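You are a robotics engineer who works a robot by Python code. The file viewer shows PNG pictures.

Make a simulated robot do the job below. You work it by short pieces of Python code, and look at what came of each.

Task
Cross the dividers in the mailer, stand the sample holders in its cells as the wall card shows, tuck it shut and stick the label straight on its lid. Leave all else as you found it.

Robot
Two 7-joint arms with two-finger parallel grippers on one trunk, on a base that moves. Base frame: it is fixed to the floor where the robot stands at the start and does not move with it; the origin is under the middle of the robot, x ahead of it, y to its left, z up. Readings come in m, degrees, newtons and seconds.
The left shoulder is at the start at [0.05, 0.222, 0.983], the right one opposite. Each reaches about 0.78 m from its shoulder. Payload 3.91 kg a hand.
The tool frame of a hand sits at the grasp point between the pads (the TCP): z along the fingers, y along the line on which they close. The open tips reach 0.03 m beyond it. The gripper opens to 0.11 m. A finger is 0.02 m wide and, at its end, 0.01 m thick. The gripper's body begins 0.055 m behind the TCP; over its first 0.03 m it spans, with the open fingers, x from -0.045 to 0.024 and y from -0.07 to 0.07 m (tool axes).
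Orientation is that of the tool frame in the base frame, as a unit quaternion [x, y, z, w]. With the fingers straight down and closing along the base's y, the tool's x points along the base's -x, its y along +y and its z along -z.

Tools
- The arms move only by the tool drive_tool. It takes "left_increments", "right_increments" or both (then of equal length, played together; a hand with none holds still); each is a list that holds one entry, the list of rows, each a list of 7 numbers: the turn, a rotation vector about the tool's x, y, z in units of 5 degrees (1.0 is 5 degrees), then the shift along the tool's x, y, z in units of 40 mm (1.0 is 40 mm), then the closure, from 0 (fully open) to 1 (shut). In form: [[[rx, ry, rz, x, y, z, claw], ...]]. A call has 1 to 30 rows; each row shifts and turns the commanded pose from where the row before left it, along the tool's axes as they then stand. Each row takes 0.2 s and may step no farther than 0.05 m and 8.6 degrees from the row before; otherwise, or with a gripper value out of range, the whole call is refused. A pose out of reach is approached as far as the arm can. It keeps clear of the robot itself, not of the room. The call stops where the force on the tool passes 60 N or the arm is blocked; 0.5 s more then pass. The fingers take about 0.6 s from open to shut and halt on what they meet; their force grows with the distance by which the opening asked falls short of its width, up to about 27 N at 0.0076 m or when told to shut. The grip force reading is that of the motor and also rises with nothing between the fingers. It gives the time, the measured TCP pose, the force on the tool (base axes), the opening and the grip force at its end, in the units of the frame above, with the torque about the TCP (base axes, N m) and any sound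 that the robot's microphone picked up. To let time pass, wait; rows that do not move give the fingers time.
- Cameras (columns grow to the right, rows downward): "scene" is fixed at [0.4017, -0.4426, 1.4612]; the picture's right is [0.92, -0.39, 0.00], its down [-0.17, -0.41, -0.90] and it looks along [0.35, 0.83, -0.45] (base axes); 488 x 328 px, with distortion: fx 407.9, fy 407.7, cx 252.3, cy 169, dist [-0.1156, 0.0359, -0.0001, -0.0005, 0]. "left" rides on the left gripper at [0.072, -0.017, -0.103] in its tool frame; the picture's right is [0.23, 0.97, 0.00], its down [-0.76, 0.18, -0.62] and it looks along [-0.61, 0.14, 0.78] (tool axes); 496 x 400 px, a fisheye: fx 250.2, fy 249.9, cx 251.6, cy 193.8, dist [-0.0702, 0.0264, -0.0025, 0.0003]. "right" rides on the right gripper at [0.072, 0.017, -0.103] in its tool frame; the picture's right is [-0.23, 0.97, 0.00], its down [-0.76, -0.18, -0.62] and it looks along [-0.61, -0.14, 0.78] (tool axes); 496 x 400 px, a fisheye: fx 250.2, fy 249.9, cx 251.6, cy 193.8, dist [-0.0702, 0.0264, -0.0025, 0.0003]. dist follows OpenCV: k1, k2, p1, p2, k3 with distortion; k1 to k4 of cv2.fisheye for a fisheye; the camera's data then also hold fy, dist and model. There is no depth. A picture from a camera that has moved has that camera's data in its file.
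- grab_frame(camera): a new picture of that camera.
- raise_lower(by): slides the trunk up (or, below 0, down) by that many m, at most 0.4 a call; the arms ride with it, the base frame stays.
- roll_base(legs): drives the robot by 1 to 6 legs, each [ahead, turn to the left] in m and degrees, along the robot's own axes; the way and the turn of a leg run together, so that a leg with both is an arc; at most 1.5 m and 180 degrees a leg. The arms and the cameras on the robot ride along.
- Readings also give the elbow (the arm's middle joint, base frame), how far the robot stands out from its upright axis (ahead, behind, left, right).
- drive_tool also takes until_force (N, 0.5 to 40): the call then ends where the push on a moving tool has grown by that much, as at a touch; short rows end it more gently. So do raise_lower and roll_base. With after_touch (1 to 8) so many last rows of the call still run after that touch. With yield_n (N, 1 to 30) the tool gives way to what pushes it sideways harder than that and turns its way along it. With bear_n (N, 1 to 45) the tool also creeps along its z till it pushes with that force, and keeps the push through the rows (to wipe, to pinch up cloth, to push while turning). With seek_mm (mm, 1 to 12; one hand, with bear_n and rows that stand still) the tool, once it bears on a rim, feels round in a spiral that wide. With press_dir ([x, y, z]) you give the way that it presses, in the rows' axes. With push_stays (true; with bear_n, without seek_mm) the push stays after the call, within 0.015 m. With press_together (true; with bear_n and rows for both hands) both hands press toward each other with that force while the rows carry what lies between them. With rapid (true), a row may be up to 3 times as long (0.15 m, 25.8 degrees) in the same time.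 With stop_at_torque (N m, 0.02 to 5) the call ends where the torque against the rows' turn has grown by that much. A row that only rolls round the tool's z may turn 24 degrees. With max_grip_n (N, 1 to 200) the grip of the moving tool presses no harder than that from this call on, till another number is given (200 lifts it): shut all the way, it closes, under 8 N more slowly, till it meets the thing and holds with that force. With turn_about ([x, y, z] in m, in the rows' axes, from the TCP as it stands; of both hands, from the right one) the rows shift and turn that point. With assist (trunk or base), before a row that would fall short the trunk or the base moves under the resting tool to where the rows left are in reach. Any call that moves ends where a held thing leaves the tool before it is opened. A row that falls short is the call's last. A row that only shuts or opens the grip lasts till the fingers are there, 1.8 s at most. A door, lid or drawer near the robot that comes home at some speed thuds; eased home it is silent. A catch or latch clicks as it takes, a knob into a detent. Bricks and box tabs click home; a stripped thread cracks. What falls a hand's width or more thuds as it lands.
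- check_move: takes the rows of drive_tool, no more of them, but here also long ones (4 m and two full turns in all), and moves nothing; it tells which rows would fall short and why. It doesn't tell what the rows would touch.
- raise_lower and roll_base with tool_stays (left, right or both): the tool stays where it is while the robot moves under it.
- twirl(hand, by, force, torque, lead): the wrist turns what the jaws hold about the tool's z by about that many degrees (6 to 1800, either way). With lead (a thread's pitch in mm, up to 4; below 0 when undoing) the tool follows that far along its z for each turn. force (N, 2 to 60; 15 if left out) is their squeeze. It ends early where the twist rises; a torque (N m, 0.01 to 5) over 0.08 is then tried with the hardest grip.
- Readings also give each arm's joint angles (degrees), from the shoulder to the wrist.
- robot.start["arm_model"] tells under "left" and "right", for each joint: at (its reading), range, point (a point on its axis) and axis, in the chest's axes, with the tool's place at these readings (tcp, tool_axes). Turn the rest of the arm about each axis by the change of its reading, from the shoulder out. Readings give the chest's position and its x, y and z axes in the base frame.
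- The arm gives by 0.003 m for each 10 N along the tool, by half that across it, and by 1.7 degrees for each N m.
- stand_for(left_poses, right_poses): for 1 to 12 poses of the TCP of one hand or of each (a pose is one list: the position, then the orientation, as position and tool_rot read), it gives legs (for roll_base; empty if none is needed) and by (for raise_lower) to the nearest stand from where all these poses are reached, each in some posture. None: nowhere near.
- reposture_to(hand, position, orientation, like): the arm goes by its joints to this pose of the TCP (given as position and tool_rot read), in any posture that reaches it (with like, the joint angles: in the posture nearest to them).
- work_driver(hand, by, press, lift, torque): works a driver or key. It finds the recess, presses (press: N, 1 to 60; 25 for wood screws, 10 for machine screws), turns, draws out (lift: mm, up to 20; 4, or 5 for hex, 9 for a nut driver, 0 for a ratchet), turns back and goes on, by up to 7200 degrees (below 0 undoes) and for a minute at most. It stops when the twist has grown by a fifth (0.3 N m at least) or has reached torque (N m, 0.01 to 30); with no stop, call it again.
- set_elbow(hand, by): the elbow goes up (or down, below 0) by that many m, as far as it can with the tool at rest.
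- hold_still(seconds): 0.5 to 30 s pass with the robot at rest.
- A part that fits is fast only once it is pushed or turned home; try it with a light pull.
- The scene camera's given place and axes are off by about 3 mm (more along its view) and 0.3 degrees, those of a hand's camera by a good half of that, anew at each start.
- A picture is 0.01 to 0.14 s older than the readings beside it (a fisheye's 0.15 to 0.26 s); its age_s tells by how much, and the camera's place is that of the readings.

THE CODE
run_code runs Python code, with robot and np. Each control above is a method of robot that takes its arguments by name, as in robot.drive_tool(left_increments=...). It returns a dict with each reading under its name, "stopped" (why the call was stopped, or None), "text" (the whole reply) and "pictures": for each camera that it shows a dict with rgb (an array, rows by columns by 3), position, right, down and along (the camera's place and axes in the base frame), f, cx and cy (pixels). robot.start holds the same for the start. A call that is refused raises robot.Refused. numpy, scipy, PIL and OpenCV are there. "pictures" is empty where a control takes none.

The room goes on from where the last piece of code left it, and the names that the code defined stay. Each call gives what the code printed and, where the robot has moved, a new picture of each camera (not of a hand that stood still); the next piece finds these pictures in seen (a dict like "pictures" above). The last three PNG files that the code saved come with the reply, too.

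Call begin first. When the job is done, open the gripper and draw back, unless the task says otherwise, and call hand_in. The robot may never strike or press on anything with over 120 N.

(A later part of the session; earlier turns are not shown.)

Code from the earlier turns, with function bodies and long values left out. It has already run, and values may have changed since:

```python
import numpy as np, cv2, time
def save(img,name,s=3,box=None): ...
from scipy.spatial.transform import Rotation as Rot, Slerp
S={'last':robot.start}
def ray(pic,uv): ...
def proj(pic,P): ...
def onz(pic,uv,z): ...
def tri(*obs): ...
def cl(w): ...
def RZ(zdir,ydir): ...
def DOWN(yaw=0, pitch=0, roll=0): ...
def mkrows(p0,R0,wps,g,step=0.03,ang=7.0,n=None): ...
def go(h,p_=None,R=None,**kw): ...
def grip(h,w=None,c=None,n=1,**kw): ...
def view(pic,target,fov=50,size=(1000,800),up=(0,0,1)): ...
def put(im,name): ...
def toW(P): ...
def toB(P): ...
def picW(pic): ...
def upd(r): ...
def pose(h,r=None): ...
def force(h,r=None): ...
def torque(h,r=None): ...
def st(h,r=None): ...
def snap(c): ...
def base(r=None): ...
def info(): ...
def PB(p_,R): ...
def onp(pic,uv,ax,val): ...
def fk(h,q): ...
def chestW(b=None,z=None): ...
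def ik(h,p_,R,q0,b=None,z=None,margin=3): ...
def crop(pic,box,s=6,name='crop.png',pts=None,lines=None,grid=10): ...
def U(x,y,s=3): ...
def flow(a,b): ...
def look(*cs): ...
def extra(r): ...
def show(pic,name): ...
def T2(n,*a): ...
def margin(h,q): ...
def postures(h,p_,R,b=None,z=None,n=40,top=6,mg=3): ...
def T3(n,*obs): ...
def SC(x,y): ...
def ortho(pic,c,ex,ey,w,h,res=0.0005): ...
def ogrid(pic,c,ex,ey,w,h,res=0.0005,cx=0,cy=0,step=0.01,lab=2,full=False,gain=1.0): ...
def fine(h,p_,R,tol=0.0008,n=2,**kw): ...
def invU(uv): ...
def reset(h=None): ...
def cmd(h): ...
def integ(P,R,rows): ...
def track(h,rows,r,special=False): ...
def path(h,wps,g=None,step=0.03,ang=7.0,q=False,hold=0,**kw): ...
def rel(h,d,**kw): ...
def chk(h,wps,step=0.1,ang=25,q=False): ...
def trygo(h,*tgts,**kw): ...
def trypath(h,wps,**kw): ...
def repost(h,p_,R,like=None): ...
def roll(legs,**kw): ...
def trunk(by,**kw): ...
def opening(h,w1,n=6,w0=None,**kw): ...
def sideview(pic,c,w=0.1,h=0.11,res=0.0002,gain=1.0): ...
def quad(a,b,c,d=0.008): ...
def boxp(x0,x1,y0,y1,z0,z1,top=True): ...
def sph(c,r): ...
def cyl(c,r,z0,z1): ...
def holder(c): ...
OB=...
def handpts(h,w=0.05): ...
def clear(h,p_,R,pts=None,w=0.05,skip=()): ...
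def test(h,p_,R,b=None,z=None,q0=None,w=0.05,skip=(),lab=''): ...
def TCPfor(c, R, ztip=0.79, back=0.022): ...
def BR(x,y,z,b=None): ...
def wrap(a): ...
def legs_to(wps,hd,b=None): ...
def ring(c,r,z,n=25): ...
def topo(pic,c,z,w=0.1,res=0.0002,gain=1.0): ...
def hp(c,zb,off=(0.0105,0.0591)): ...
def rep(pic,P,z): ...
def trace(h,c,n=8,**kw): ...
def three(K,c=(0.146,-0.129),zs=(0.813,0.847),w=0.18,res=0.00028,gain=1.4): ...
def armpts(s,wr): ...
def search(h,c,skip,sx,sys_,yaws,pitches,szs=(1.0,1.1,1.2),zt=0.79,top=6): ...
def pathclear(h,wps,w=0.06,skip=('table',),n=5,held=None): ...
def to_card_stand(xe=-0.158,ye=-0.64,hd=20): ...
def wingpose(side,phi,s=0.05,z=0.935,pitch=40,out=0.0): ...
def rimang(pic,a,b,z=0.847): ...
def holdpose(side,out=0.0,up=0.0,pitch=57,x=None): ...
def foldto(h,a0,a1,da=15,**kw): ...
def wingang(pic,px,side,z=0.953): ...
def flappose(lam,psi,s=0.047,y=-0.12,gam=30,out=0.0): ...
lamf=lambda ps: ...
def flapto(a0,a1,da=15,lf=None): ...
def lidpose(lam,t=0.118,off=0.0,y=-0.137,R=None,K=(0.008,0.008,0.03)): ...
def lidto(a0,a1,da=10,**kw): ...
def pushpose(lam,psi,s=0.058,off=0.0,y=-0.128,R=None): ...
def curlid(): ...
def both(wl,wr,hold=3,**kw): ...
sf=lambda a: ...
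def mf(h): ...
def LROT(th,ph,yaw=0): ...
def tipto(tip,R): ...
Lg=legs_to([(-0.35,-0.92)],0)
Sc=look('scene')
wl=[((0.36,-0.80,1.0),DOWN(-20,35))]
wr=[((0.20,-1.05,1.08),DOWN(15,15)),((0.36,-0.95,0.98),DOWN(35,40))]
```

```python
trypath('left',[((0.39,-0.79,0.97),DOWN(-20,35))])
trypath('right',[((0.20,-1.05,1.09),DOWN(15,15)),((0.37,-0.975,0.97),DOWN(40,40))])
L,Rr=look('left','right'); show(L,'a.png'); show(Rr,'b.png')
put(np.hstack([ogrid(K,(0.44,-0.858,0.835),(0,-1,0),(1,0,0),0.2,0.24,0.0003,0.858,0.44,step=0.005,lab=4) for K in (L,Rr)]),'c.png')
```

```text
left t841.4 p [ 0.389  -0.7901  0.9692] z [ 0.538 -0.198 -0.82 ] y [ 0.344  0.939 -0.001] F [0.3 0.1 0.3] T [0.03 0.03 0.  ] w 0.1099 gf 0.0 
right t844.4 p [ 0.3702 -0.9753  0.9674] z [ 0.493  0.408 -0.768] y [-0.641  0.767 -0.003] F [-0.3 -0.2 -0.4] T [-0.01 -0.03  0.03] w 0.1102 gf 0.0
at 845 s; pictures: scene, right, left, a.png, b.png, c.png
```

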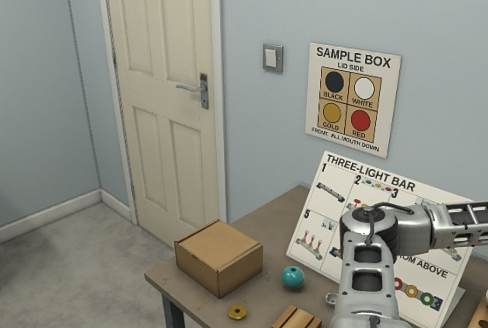

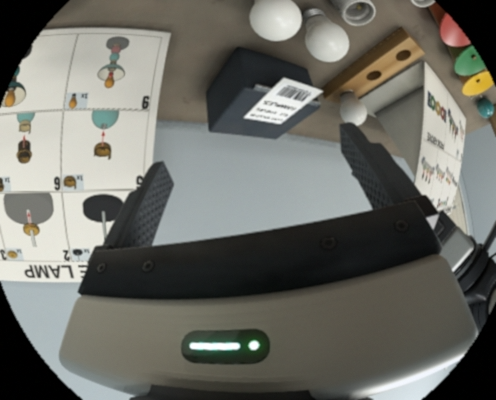

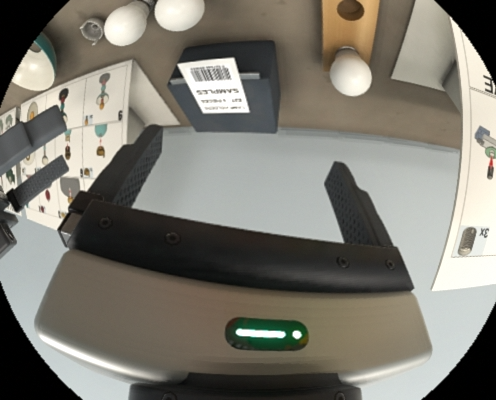

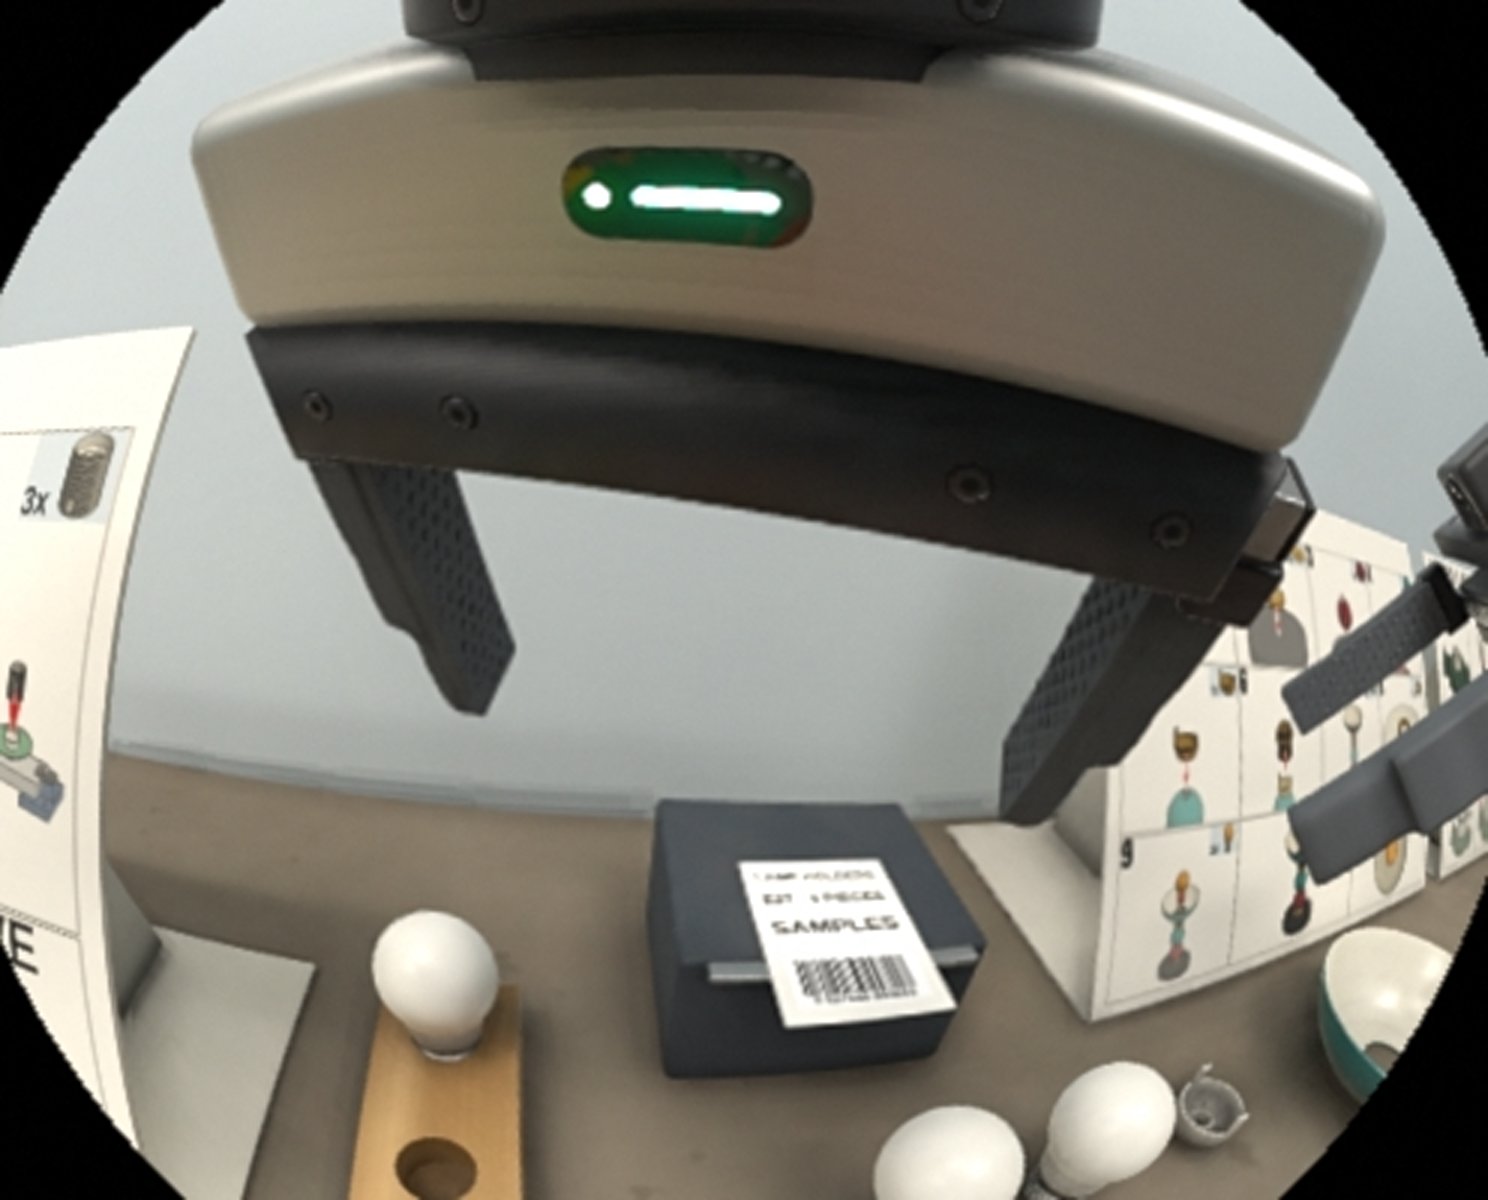

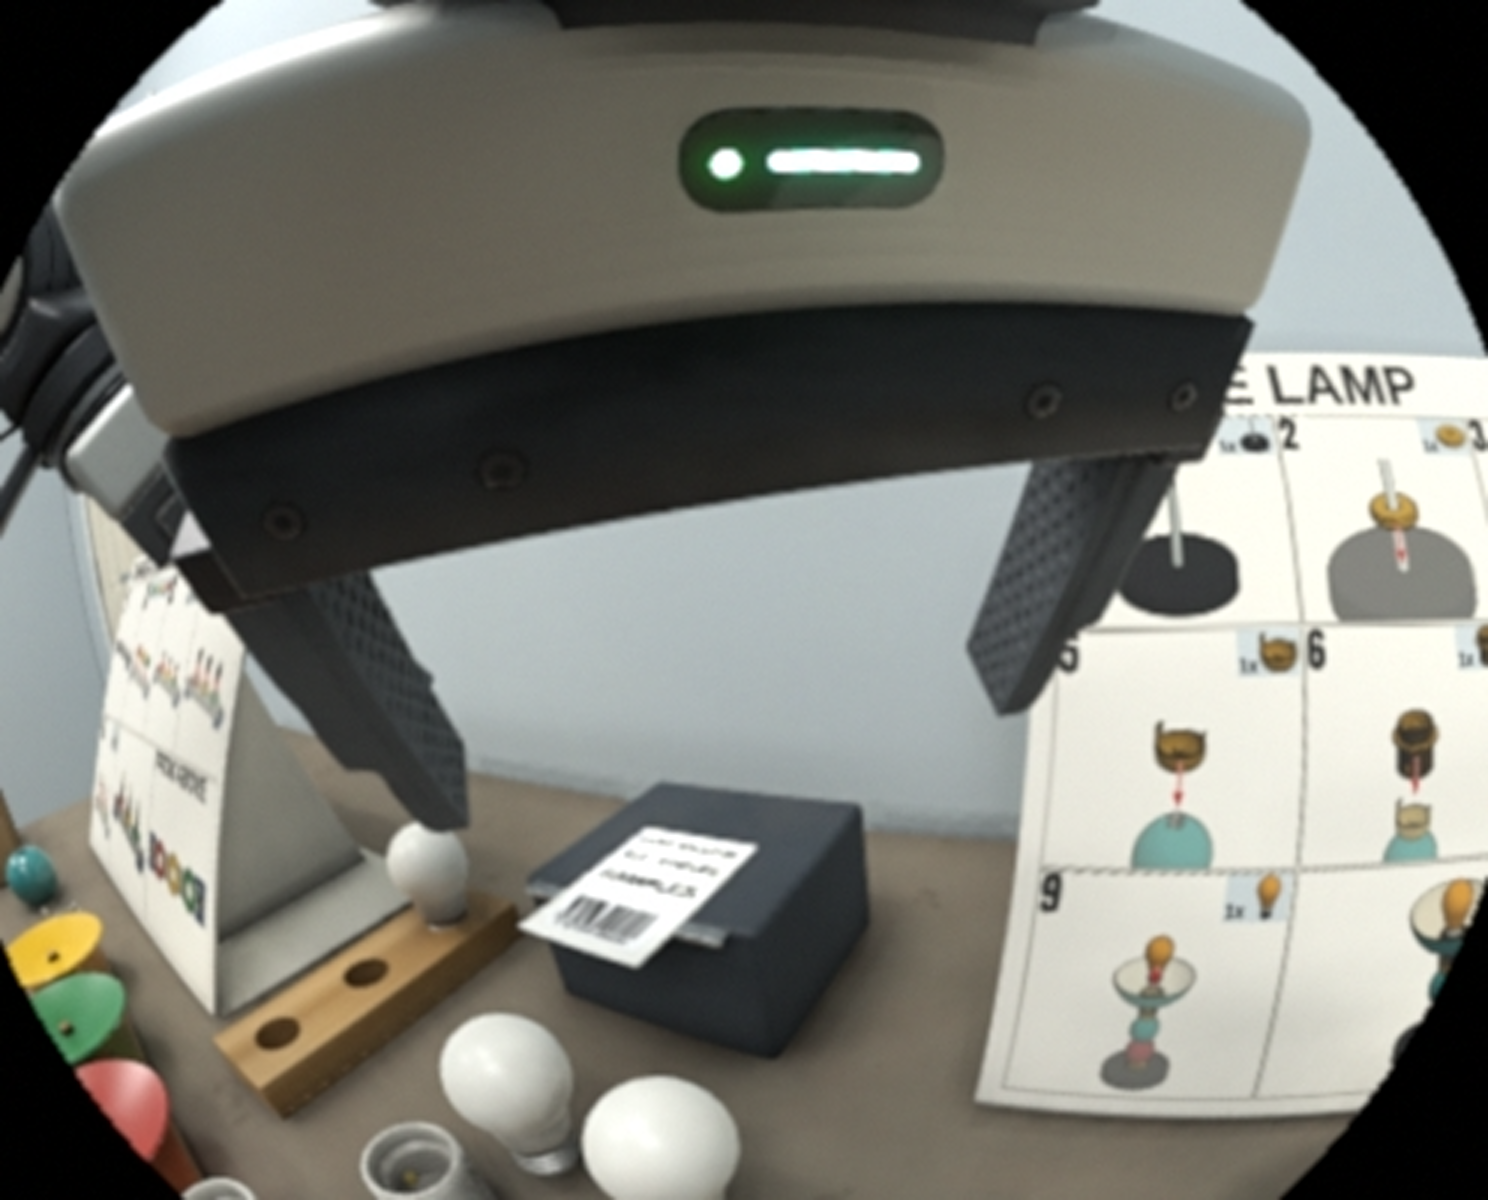

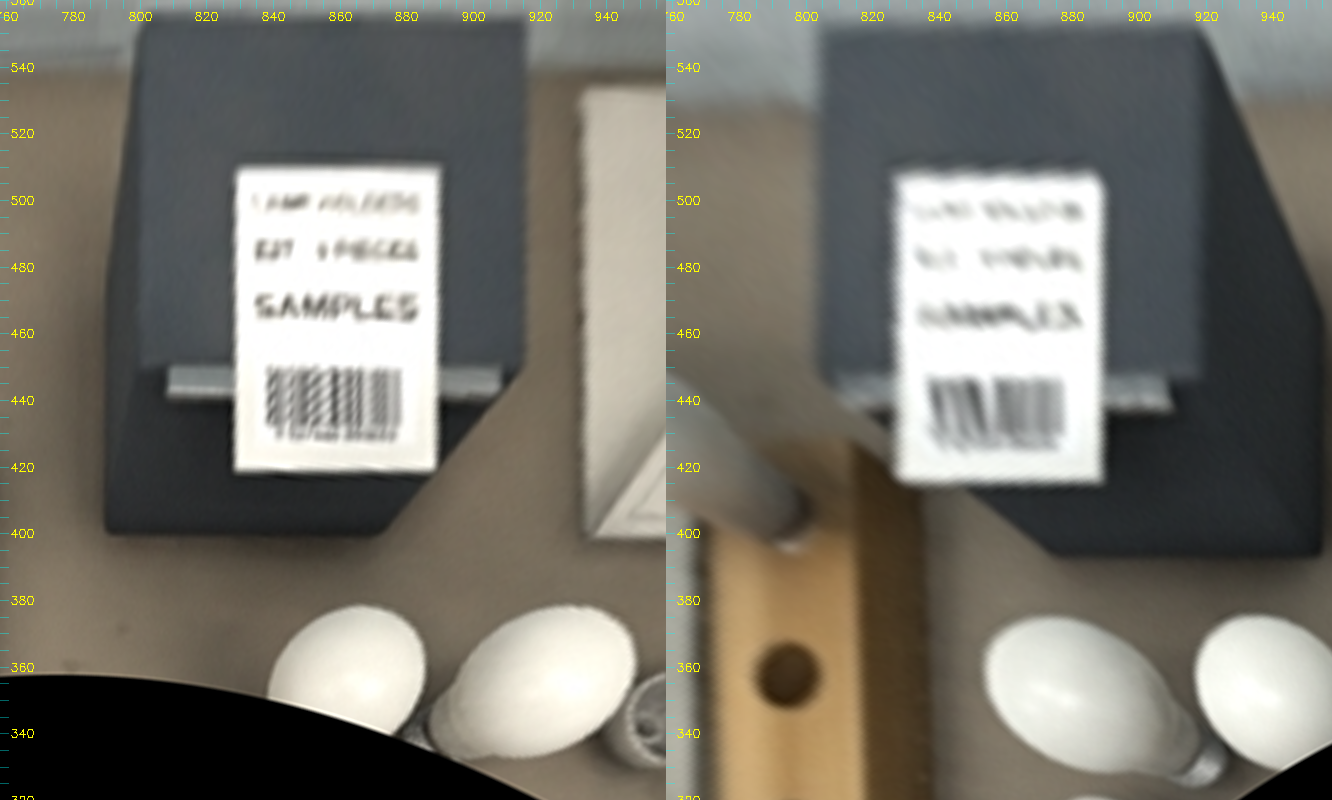

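```python
FL_=T2('FL',L,(785,1026),Rr,(519,927)); FR_=T2('FR',L,(956,1009),Rr,(636,967))
BL_=T2('BL',L,(739,861),Rr,(644,827)); BR_=T2('BR',L,(880,858),Rr,(759,843))
T2('lipR',L,(978,959),Rr,(725,945)); T2('lipL',L,(712,980),Rr,(527,889))
T2('bulb2',L,(949,1172),Rr,(506,1074)); T2('bulb3',L,(1112,1119),Rr,(660,1140)); T2('bulb',L,(435,968),Rr,(427,861))
T2('dispFR bottom',L,(935,1058),Rr,(776,1056)); T2('dispFL bottom',L,(668,1079),Rr,(568,988))
print(onz(Rr,U(412,1158),0.80),onz(Rr,U(412,1158),0.81))
trypath('left',[((0.30,-0.80,1.0),DOWN(-10,10))])
L2=look('left'); show(L2,'a.png')
put(np.hstack([ogrid(L2,(0.27,-0.82,z),(0,-1,0),(1,0,0),0.3,0.3,0.00045,0.82,0.27,step=0.01,lab=2) for z in (0.76,0.80)]),'c.png')
```

```text
FL [ 0.4176 -0.8281  0.835 ] [1.3, 1.3]
FR [ 0.4172 -0.8877  0.8348] [0.9, 0.9]
BL [ 0.5056 -0.8284  0.8368] [1.0, 1.0]
BR [ 0.5072 -0.8893  0.8367] [0.4, 0.4]
lipR [ 0.4429 -0.9088  0.8325] [0.8, 0.8]
lipL [ 0.4418 -0.8089  0.8339] [0.7, 0.7]
bulb2 [ 0.3602 -0.869   0.819 ] [1.4, 1.4]
bulb3 [ 0.3614 -0.9322  0.8201] [1.2, 1.2]
bulb [ 0.4514 -0.7156  0.8208] [1.7, 1.7]
dispFR bottom [ 0.4503 -0.9168  0.7628] [0.7, 0.7]
dispFL bottom [ 0.4513 -0.8009  0.7631] [0.2, 0.2]
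[ 0.3149 -0.8537  0.8   ] [ 0.3125 -0.863   0.81  ]
left t846.1 p [ 0.3001 -0.7986  1.001 ] z [ 0.168 -0.03  -0.985] y [ 0.171  0.985 -0.001] F [-0.7 -0.6 -0.2] T [ 0.01 -0.02  0.04] w 0.1099 gf 0.1
at 847 s; pictures: scene, left, a.png, c.png
```

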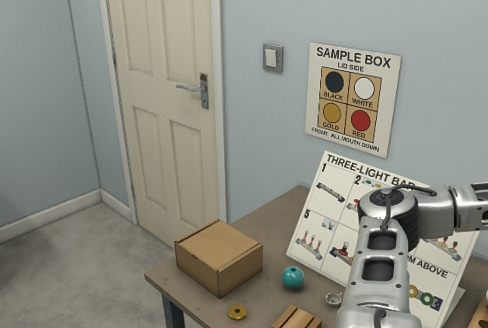

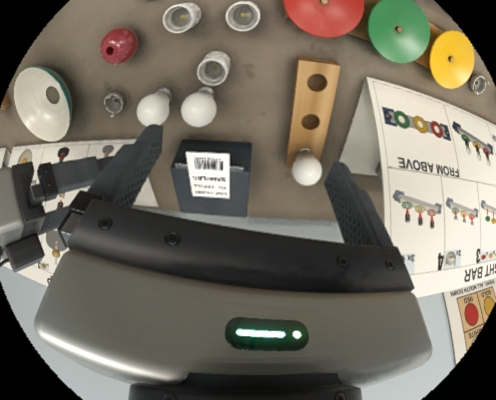

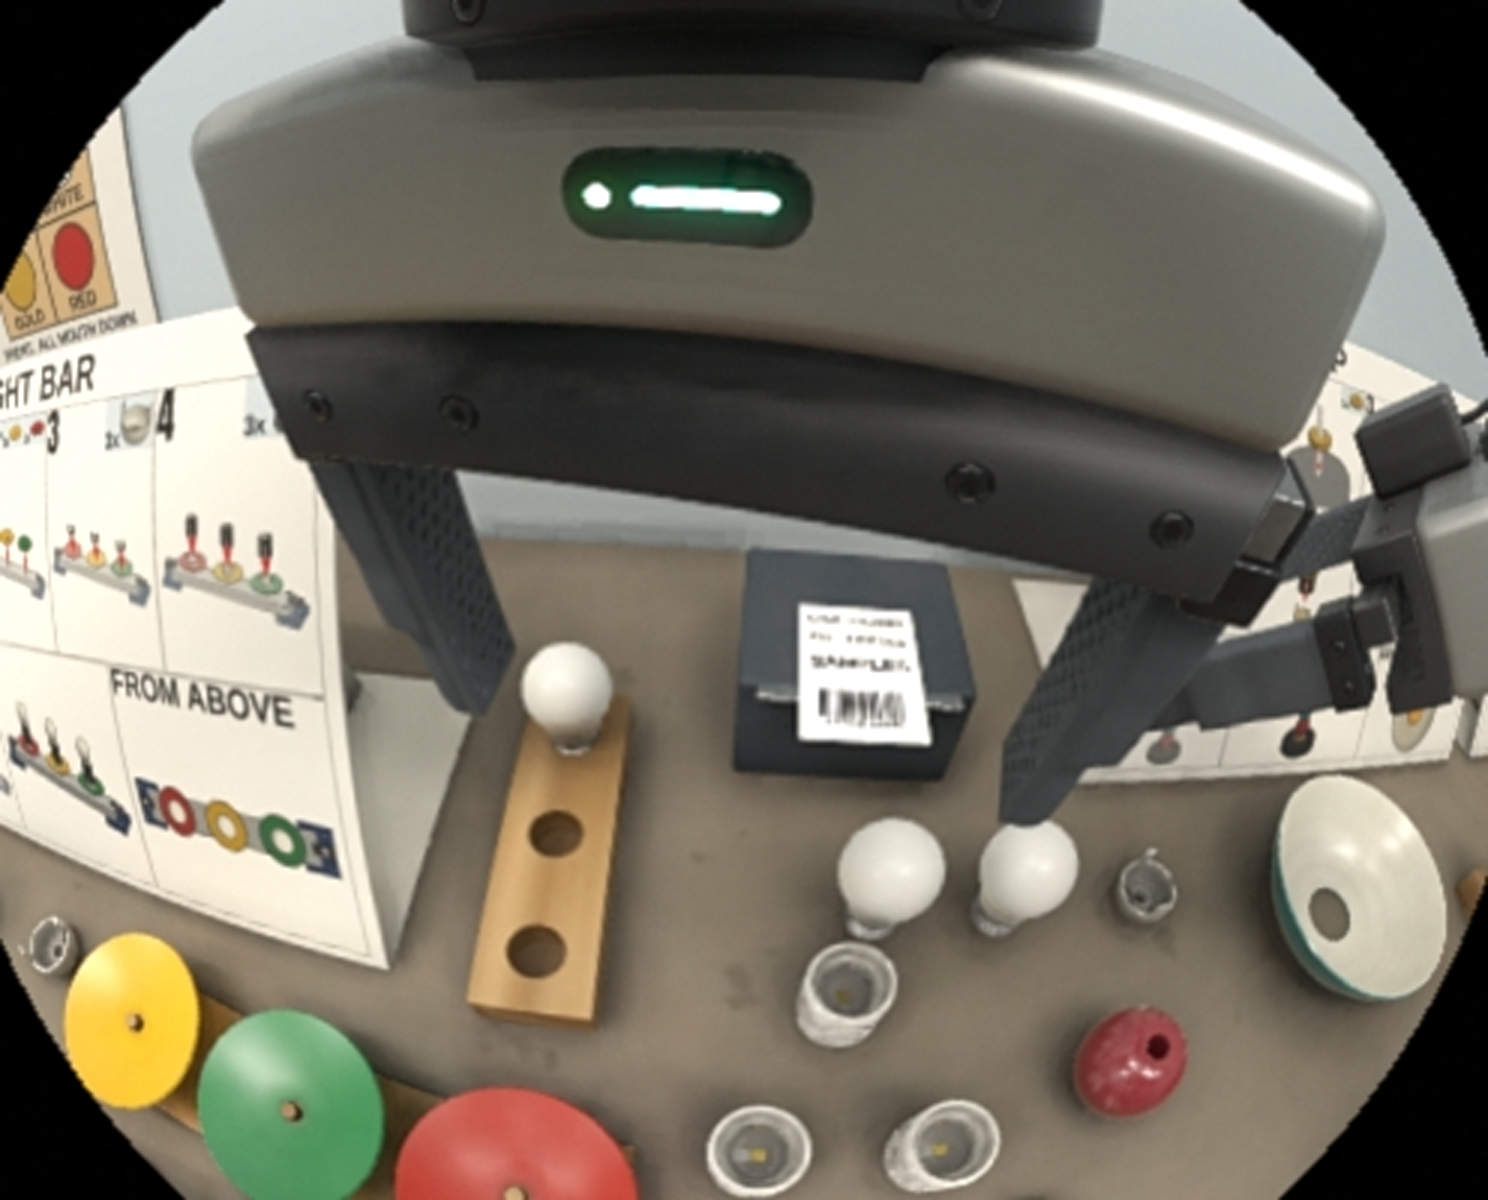

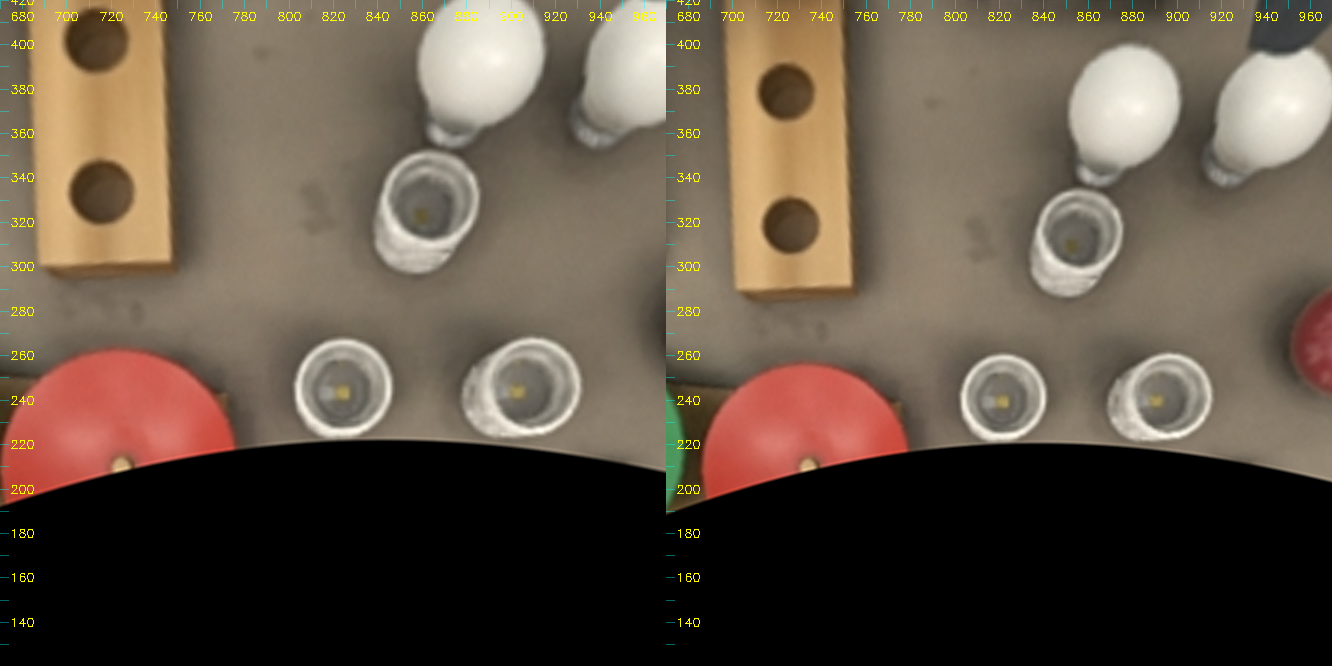

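```python
def cyl(x,y,r,z1,z0=0.76): return np.array([[x+rr*np.cos(a),y+rr*np.sin(a),z] for z in np.linspace(z0,z1,7) for a in np.linspace(0,2*np.pi,28) for rr in ((r,) if z<z1 else np.linspace(0,r,5))])
OB['socks']=np.vstack([cyl(0.315,-0.855,0.02,0.803),cyl(0.241,-0.821,0.02,0.803),cyl(0.241,-0.896,0.02,0.803)])
for k,c in (('bulb',(0.4514,-0.7156,0.8208)),('bulb2',(0.3602,-0.869,0.819)),('bulb3',(0.3614,-0.9322,0.82))): OB[k]=OB[k]-(OB[k].min(0)+OB[k].max(0))/2+c
RG=LROT(13,-30); TG=np.array([0.4335,-0.847,0.8358]); zg=RG.apply([0,0,1])
wl=[((0.30,-0.78,0.97),DOWN(-25,45)),tipto(TG-0.045*zg+[0,0,0.09],RG),tipto(TG-0.045*zg,RG),tipto(TG,RG)]
pathclear('left',wl,0.022,('label',)); chk('left',wl)
for o in (0.045,0.03,0.015,0): test('left',*tipto(TG-o*zg,RG),q0=[52,33,-74,81,-19,-14,-1],w=0.022,skip=('label',))
```

```text
  seg [ 0.3  -0.78  0.97] min (126, 'bulb2') err 0.0 q [ 78.  52. -78. 115.  54. -60.  44.]
  seg [ 0.37 -0.81  0.94] min (61, 'card') err 0.0 q [ 70.  47. -90. 100. -16. -24.  11.]
  seg [ 0.37 -0.81  0.85] min (4, 'discs') err 0.0 q [ 50.  41. -78.  89. -39. -19.  20.]
  seg [ 0.408 -0.832  0.842] min (4, 'discs') err 0.0 q [ 52.  33. -76.  77. -41. -14.  21.]
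every row is in reach
 left [ 0.37 -0.81  0.85] err 0.000 0 q [ 42.  39. -66.  89. -26. -15.   0.] m55 el [ 0.   -0.52  0.95] [(4, 'discs'), (21, 'bulb2'), (27, 'socks')]
 left [ 0.383 -0.817  0.847] err 0.000 0 q [ 43.  37. -66.  85. -26. -14.   0.] m59 el [ 0.01 -0.54  0.94] [(4, 'discs'), (21, 'bulb2'), (23, 'socks')]
 left [ 0.396 -0.824  0.845] err 0.000 0 q [ 45.  34. -66.  81. -26. -12.  -0.] m57 el [ 0.02 -0.55  0.94] [(7, 'discs'), (17, 'socks'), (20, 'bulb2')]
 left [ 0.408 -0.832  0.842] err 0.000 0 q [ 46.  31. -66.  77. -27. -11.  -0.] m54 el [ 0.03 -0.56  0.94] [(8, 'disp'), (15, 'socks'), (19, 'discs')]
at 847 s; pictures: scene
```

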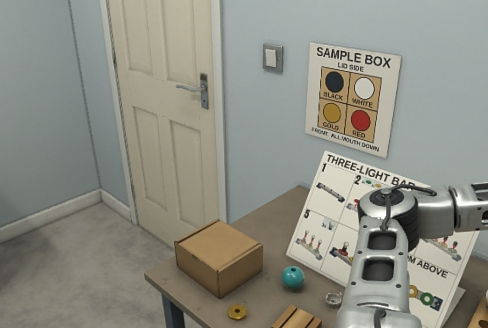

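```python
OB['discs']=np.vstack([cyl(0.21,-0.733,0.047,0.81),cyl(0.215,-0.64,0.05,0.81),cyl(0.225,-0.55,0.05,0.81)])
RG=LROT(15,-30); zg=RG.apply([0,0,1])
wl=[((0.31,-0.78,0.98),DOWN(-25,45)),tipto(TG-0.036*zg+[0,0,0.085],RG)]
trypath('left',wl,g=cl(0.022),step=0.025)
pathclear('left',[tipto(TG-0.036*zg,RG),tipto(TG,RG)],0.022,('label',))
trypath('right',[((0.39,-0.96,0.94),DOWN(60,45))])
L,Rr=look('left','right'); show(L,'a.png'); show(Rr,'b.png'); info()
```

```text
left t850.8 p [ 0.3775 -0.8156  0.934 ] z [ 0.836 -0.498 -0.23 ] y [ 0.264 -0.003  0.965] F [ 0.6  0.7 -0.3] T [ 0.   -0.02  0.02] w 0.0228 gf 0.1 
  seg [ 0.378 -0.814  0.851] min (21, 'bulb2') err 0.0 q [ 52.  40. -79.  88. -32. -18.  16.]
  seg [ 0.408 -0.832  0.843] min (8, 'disp') err 0.0 q [ 53.  33. -78.  78. -33. -14.  16.]
right t852.0 p [ 0.3893 -0.9584  0.9385] z [ 0.356  0.615 -0.704] y [-0.866  0.5   -0.002] F [-0.3 -0.3 -1.6] T [-0.02  0.01  0.  ] w 0.1102 gf 0.1 
base [-0.2208 -0.9153 -1.1   ] chest z 1.1109 out [0.684, 0.293, 0.484, 0.4] trunk [-0.355, 0.127]
left t852.5 p [ 0.3772 -0.8158  0.9341] z [ 0.837 -0.497 -0.229] y [ 0.264 -0.     0.965] F [-0.4 -0.1  1. ] T [ 0.01 -0.   -0.01] w 0.0228 gf 0.0 
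    joints [72.3, 45.7, -91.6, 98.8, -9.2, -24.4, 7.9] elbow [ 0.045  -0.4991  1.0445]
right t852.5 p [ 0.3893 -0.9584  0.9384] z [ 0.355  0.614 -0.705] y [-0.866  0.5   -0.   ] F [ 0.4 -0.4 -1.1] T [ 0.01  0.01 -0.02] w 0.1102 gf 0.0 
    joints [77.1, 24.9, -75.1, 69.3, 92.3, -52.0, -23.8] elbow [ 0.0919 -1.2518  1.0558]
at 853 s; pictures: scene, right, left, a.png, b.png
```

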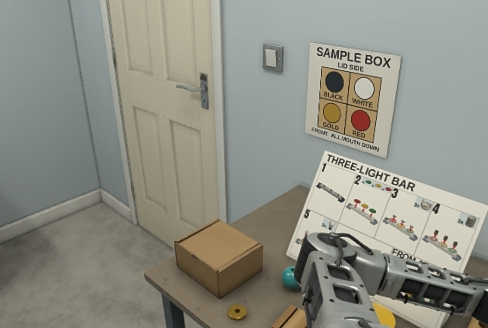

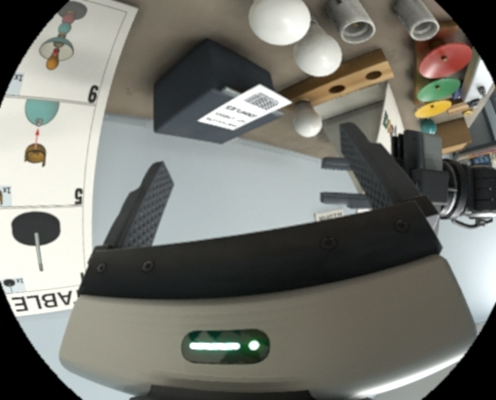

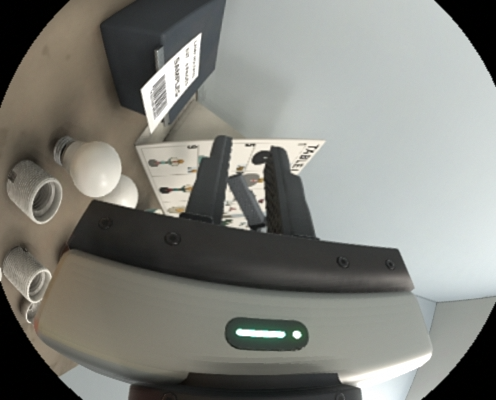

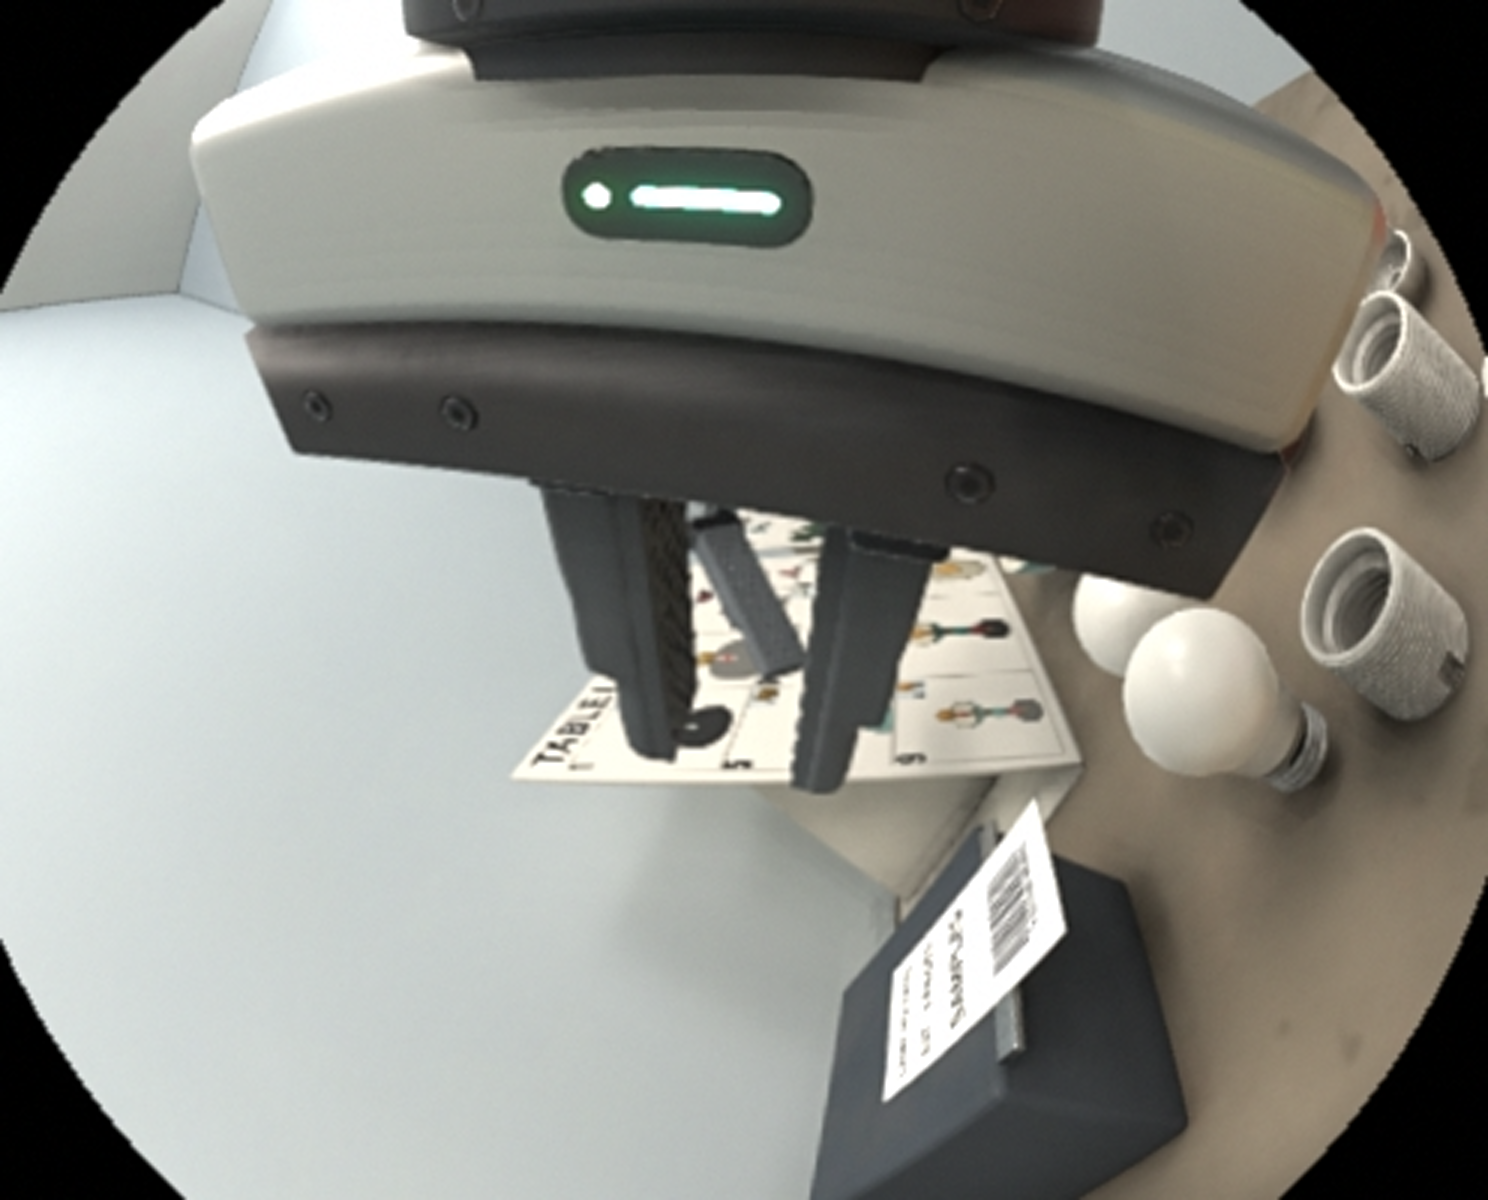

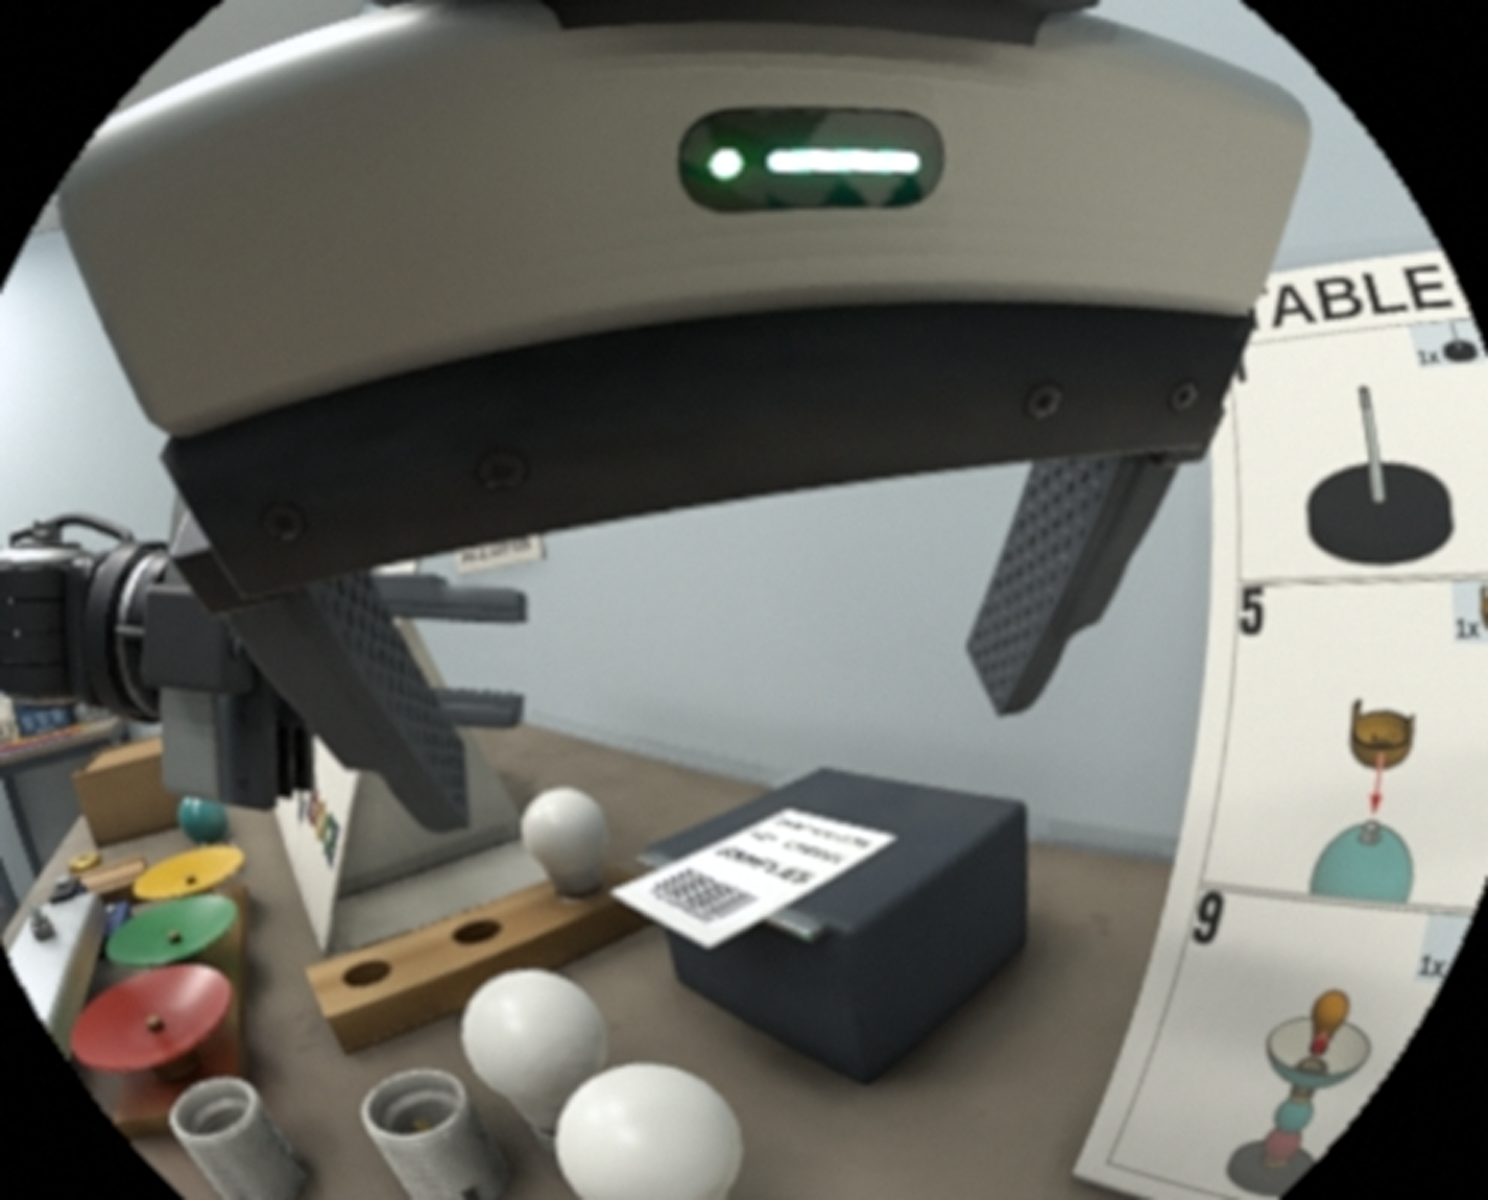

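```python
T2('sock1',L,(1352,597),Rr,(415,1107),L2,(850,985)); T2('sock2',L,(1368,347),Rr,(212,1108),L2,(759,1150)); T2('pin',L2,(515,1193),Rr,(154,1023))
T2('FL',L,(1066,932),Rr,(612,892)); T2('FR',L,(1035,800),Rr,(712,947)); T2('lipL',L,(1024,1046),Rr,(638,858)); T2('BL',L,(885,1101),Rr,(784,809))
r=go('left',*tipto(TG-0.036*zg+[0,0,0.03],RG),step=0.01,until_force=3); print(r['stopped'])
L,Rr=look('left','right'); show(L,'a.png'); show(Rr,'b.png')
```

```text
sock1 [ 0.3143 -0.8551  0.7991] [1.3, 1.5, 0.9]
sock2 [ 0.2487 -0.8374  0.8224] [19.8, 9.5, 19.7]
pin [ 0.2091 -0.7345  0.7979] [2.1, 2.1]
FL [ 0.4171 -0.8279  0.8346] [0.1, 0.1]
FR [ 0.4181 -0.8878  0.8338] [0.2, 0.2]
lipL [ 0.4406 -0.8086  0.8333] [0.8, 0.8]
BL [ 0.505  -0.8279  0.8359] [0.4, 0.4]
left t855.2 p [ 0.3788 -0.8138  0.8793] z [ 0.835 -0.5   -0.228] y [0.264 0.001 0.965] F [0.2 0.8 0.1] T [-0.01  0.   -0.03] w 0.0228 gf 0.1 
None
at 856 s; pictures: scene, left, a.png, b.png
```

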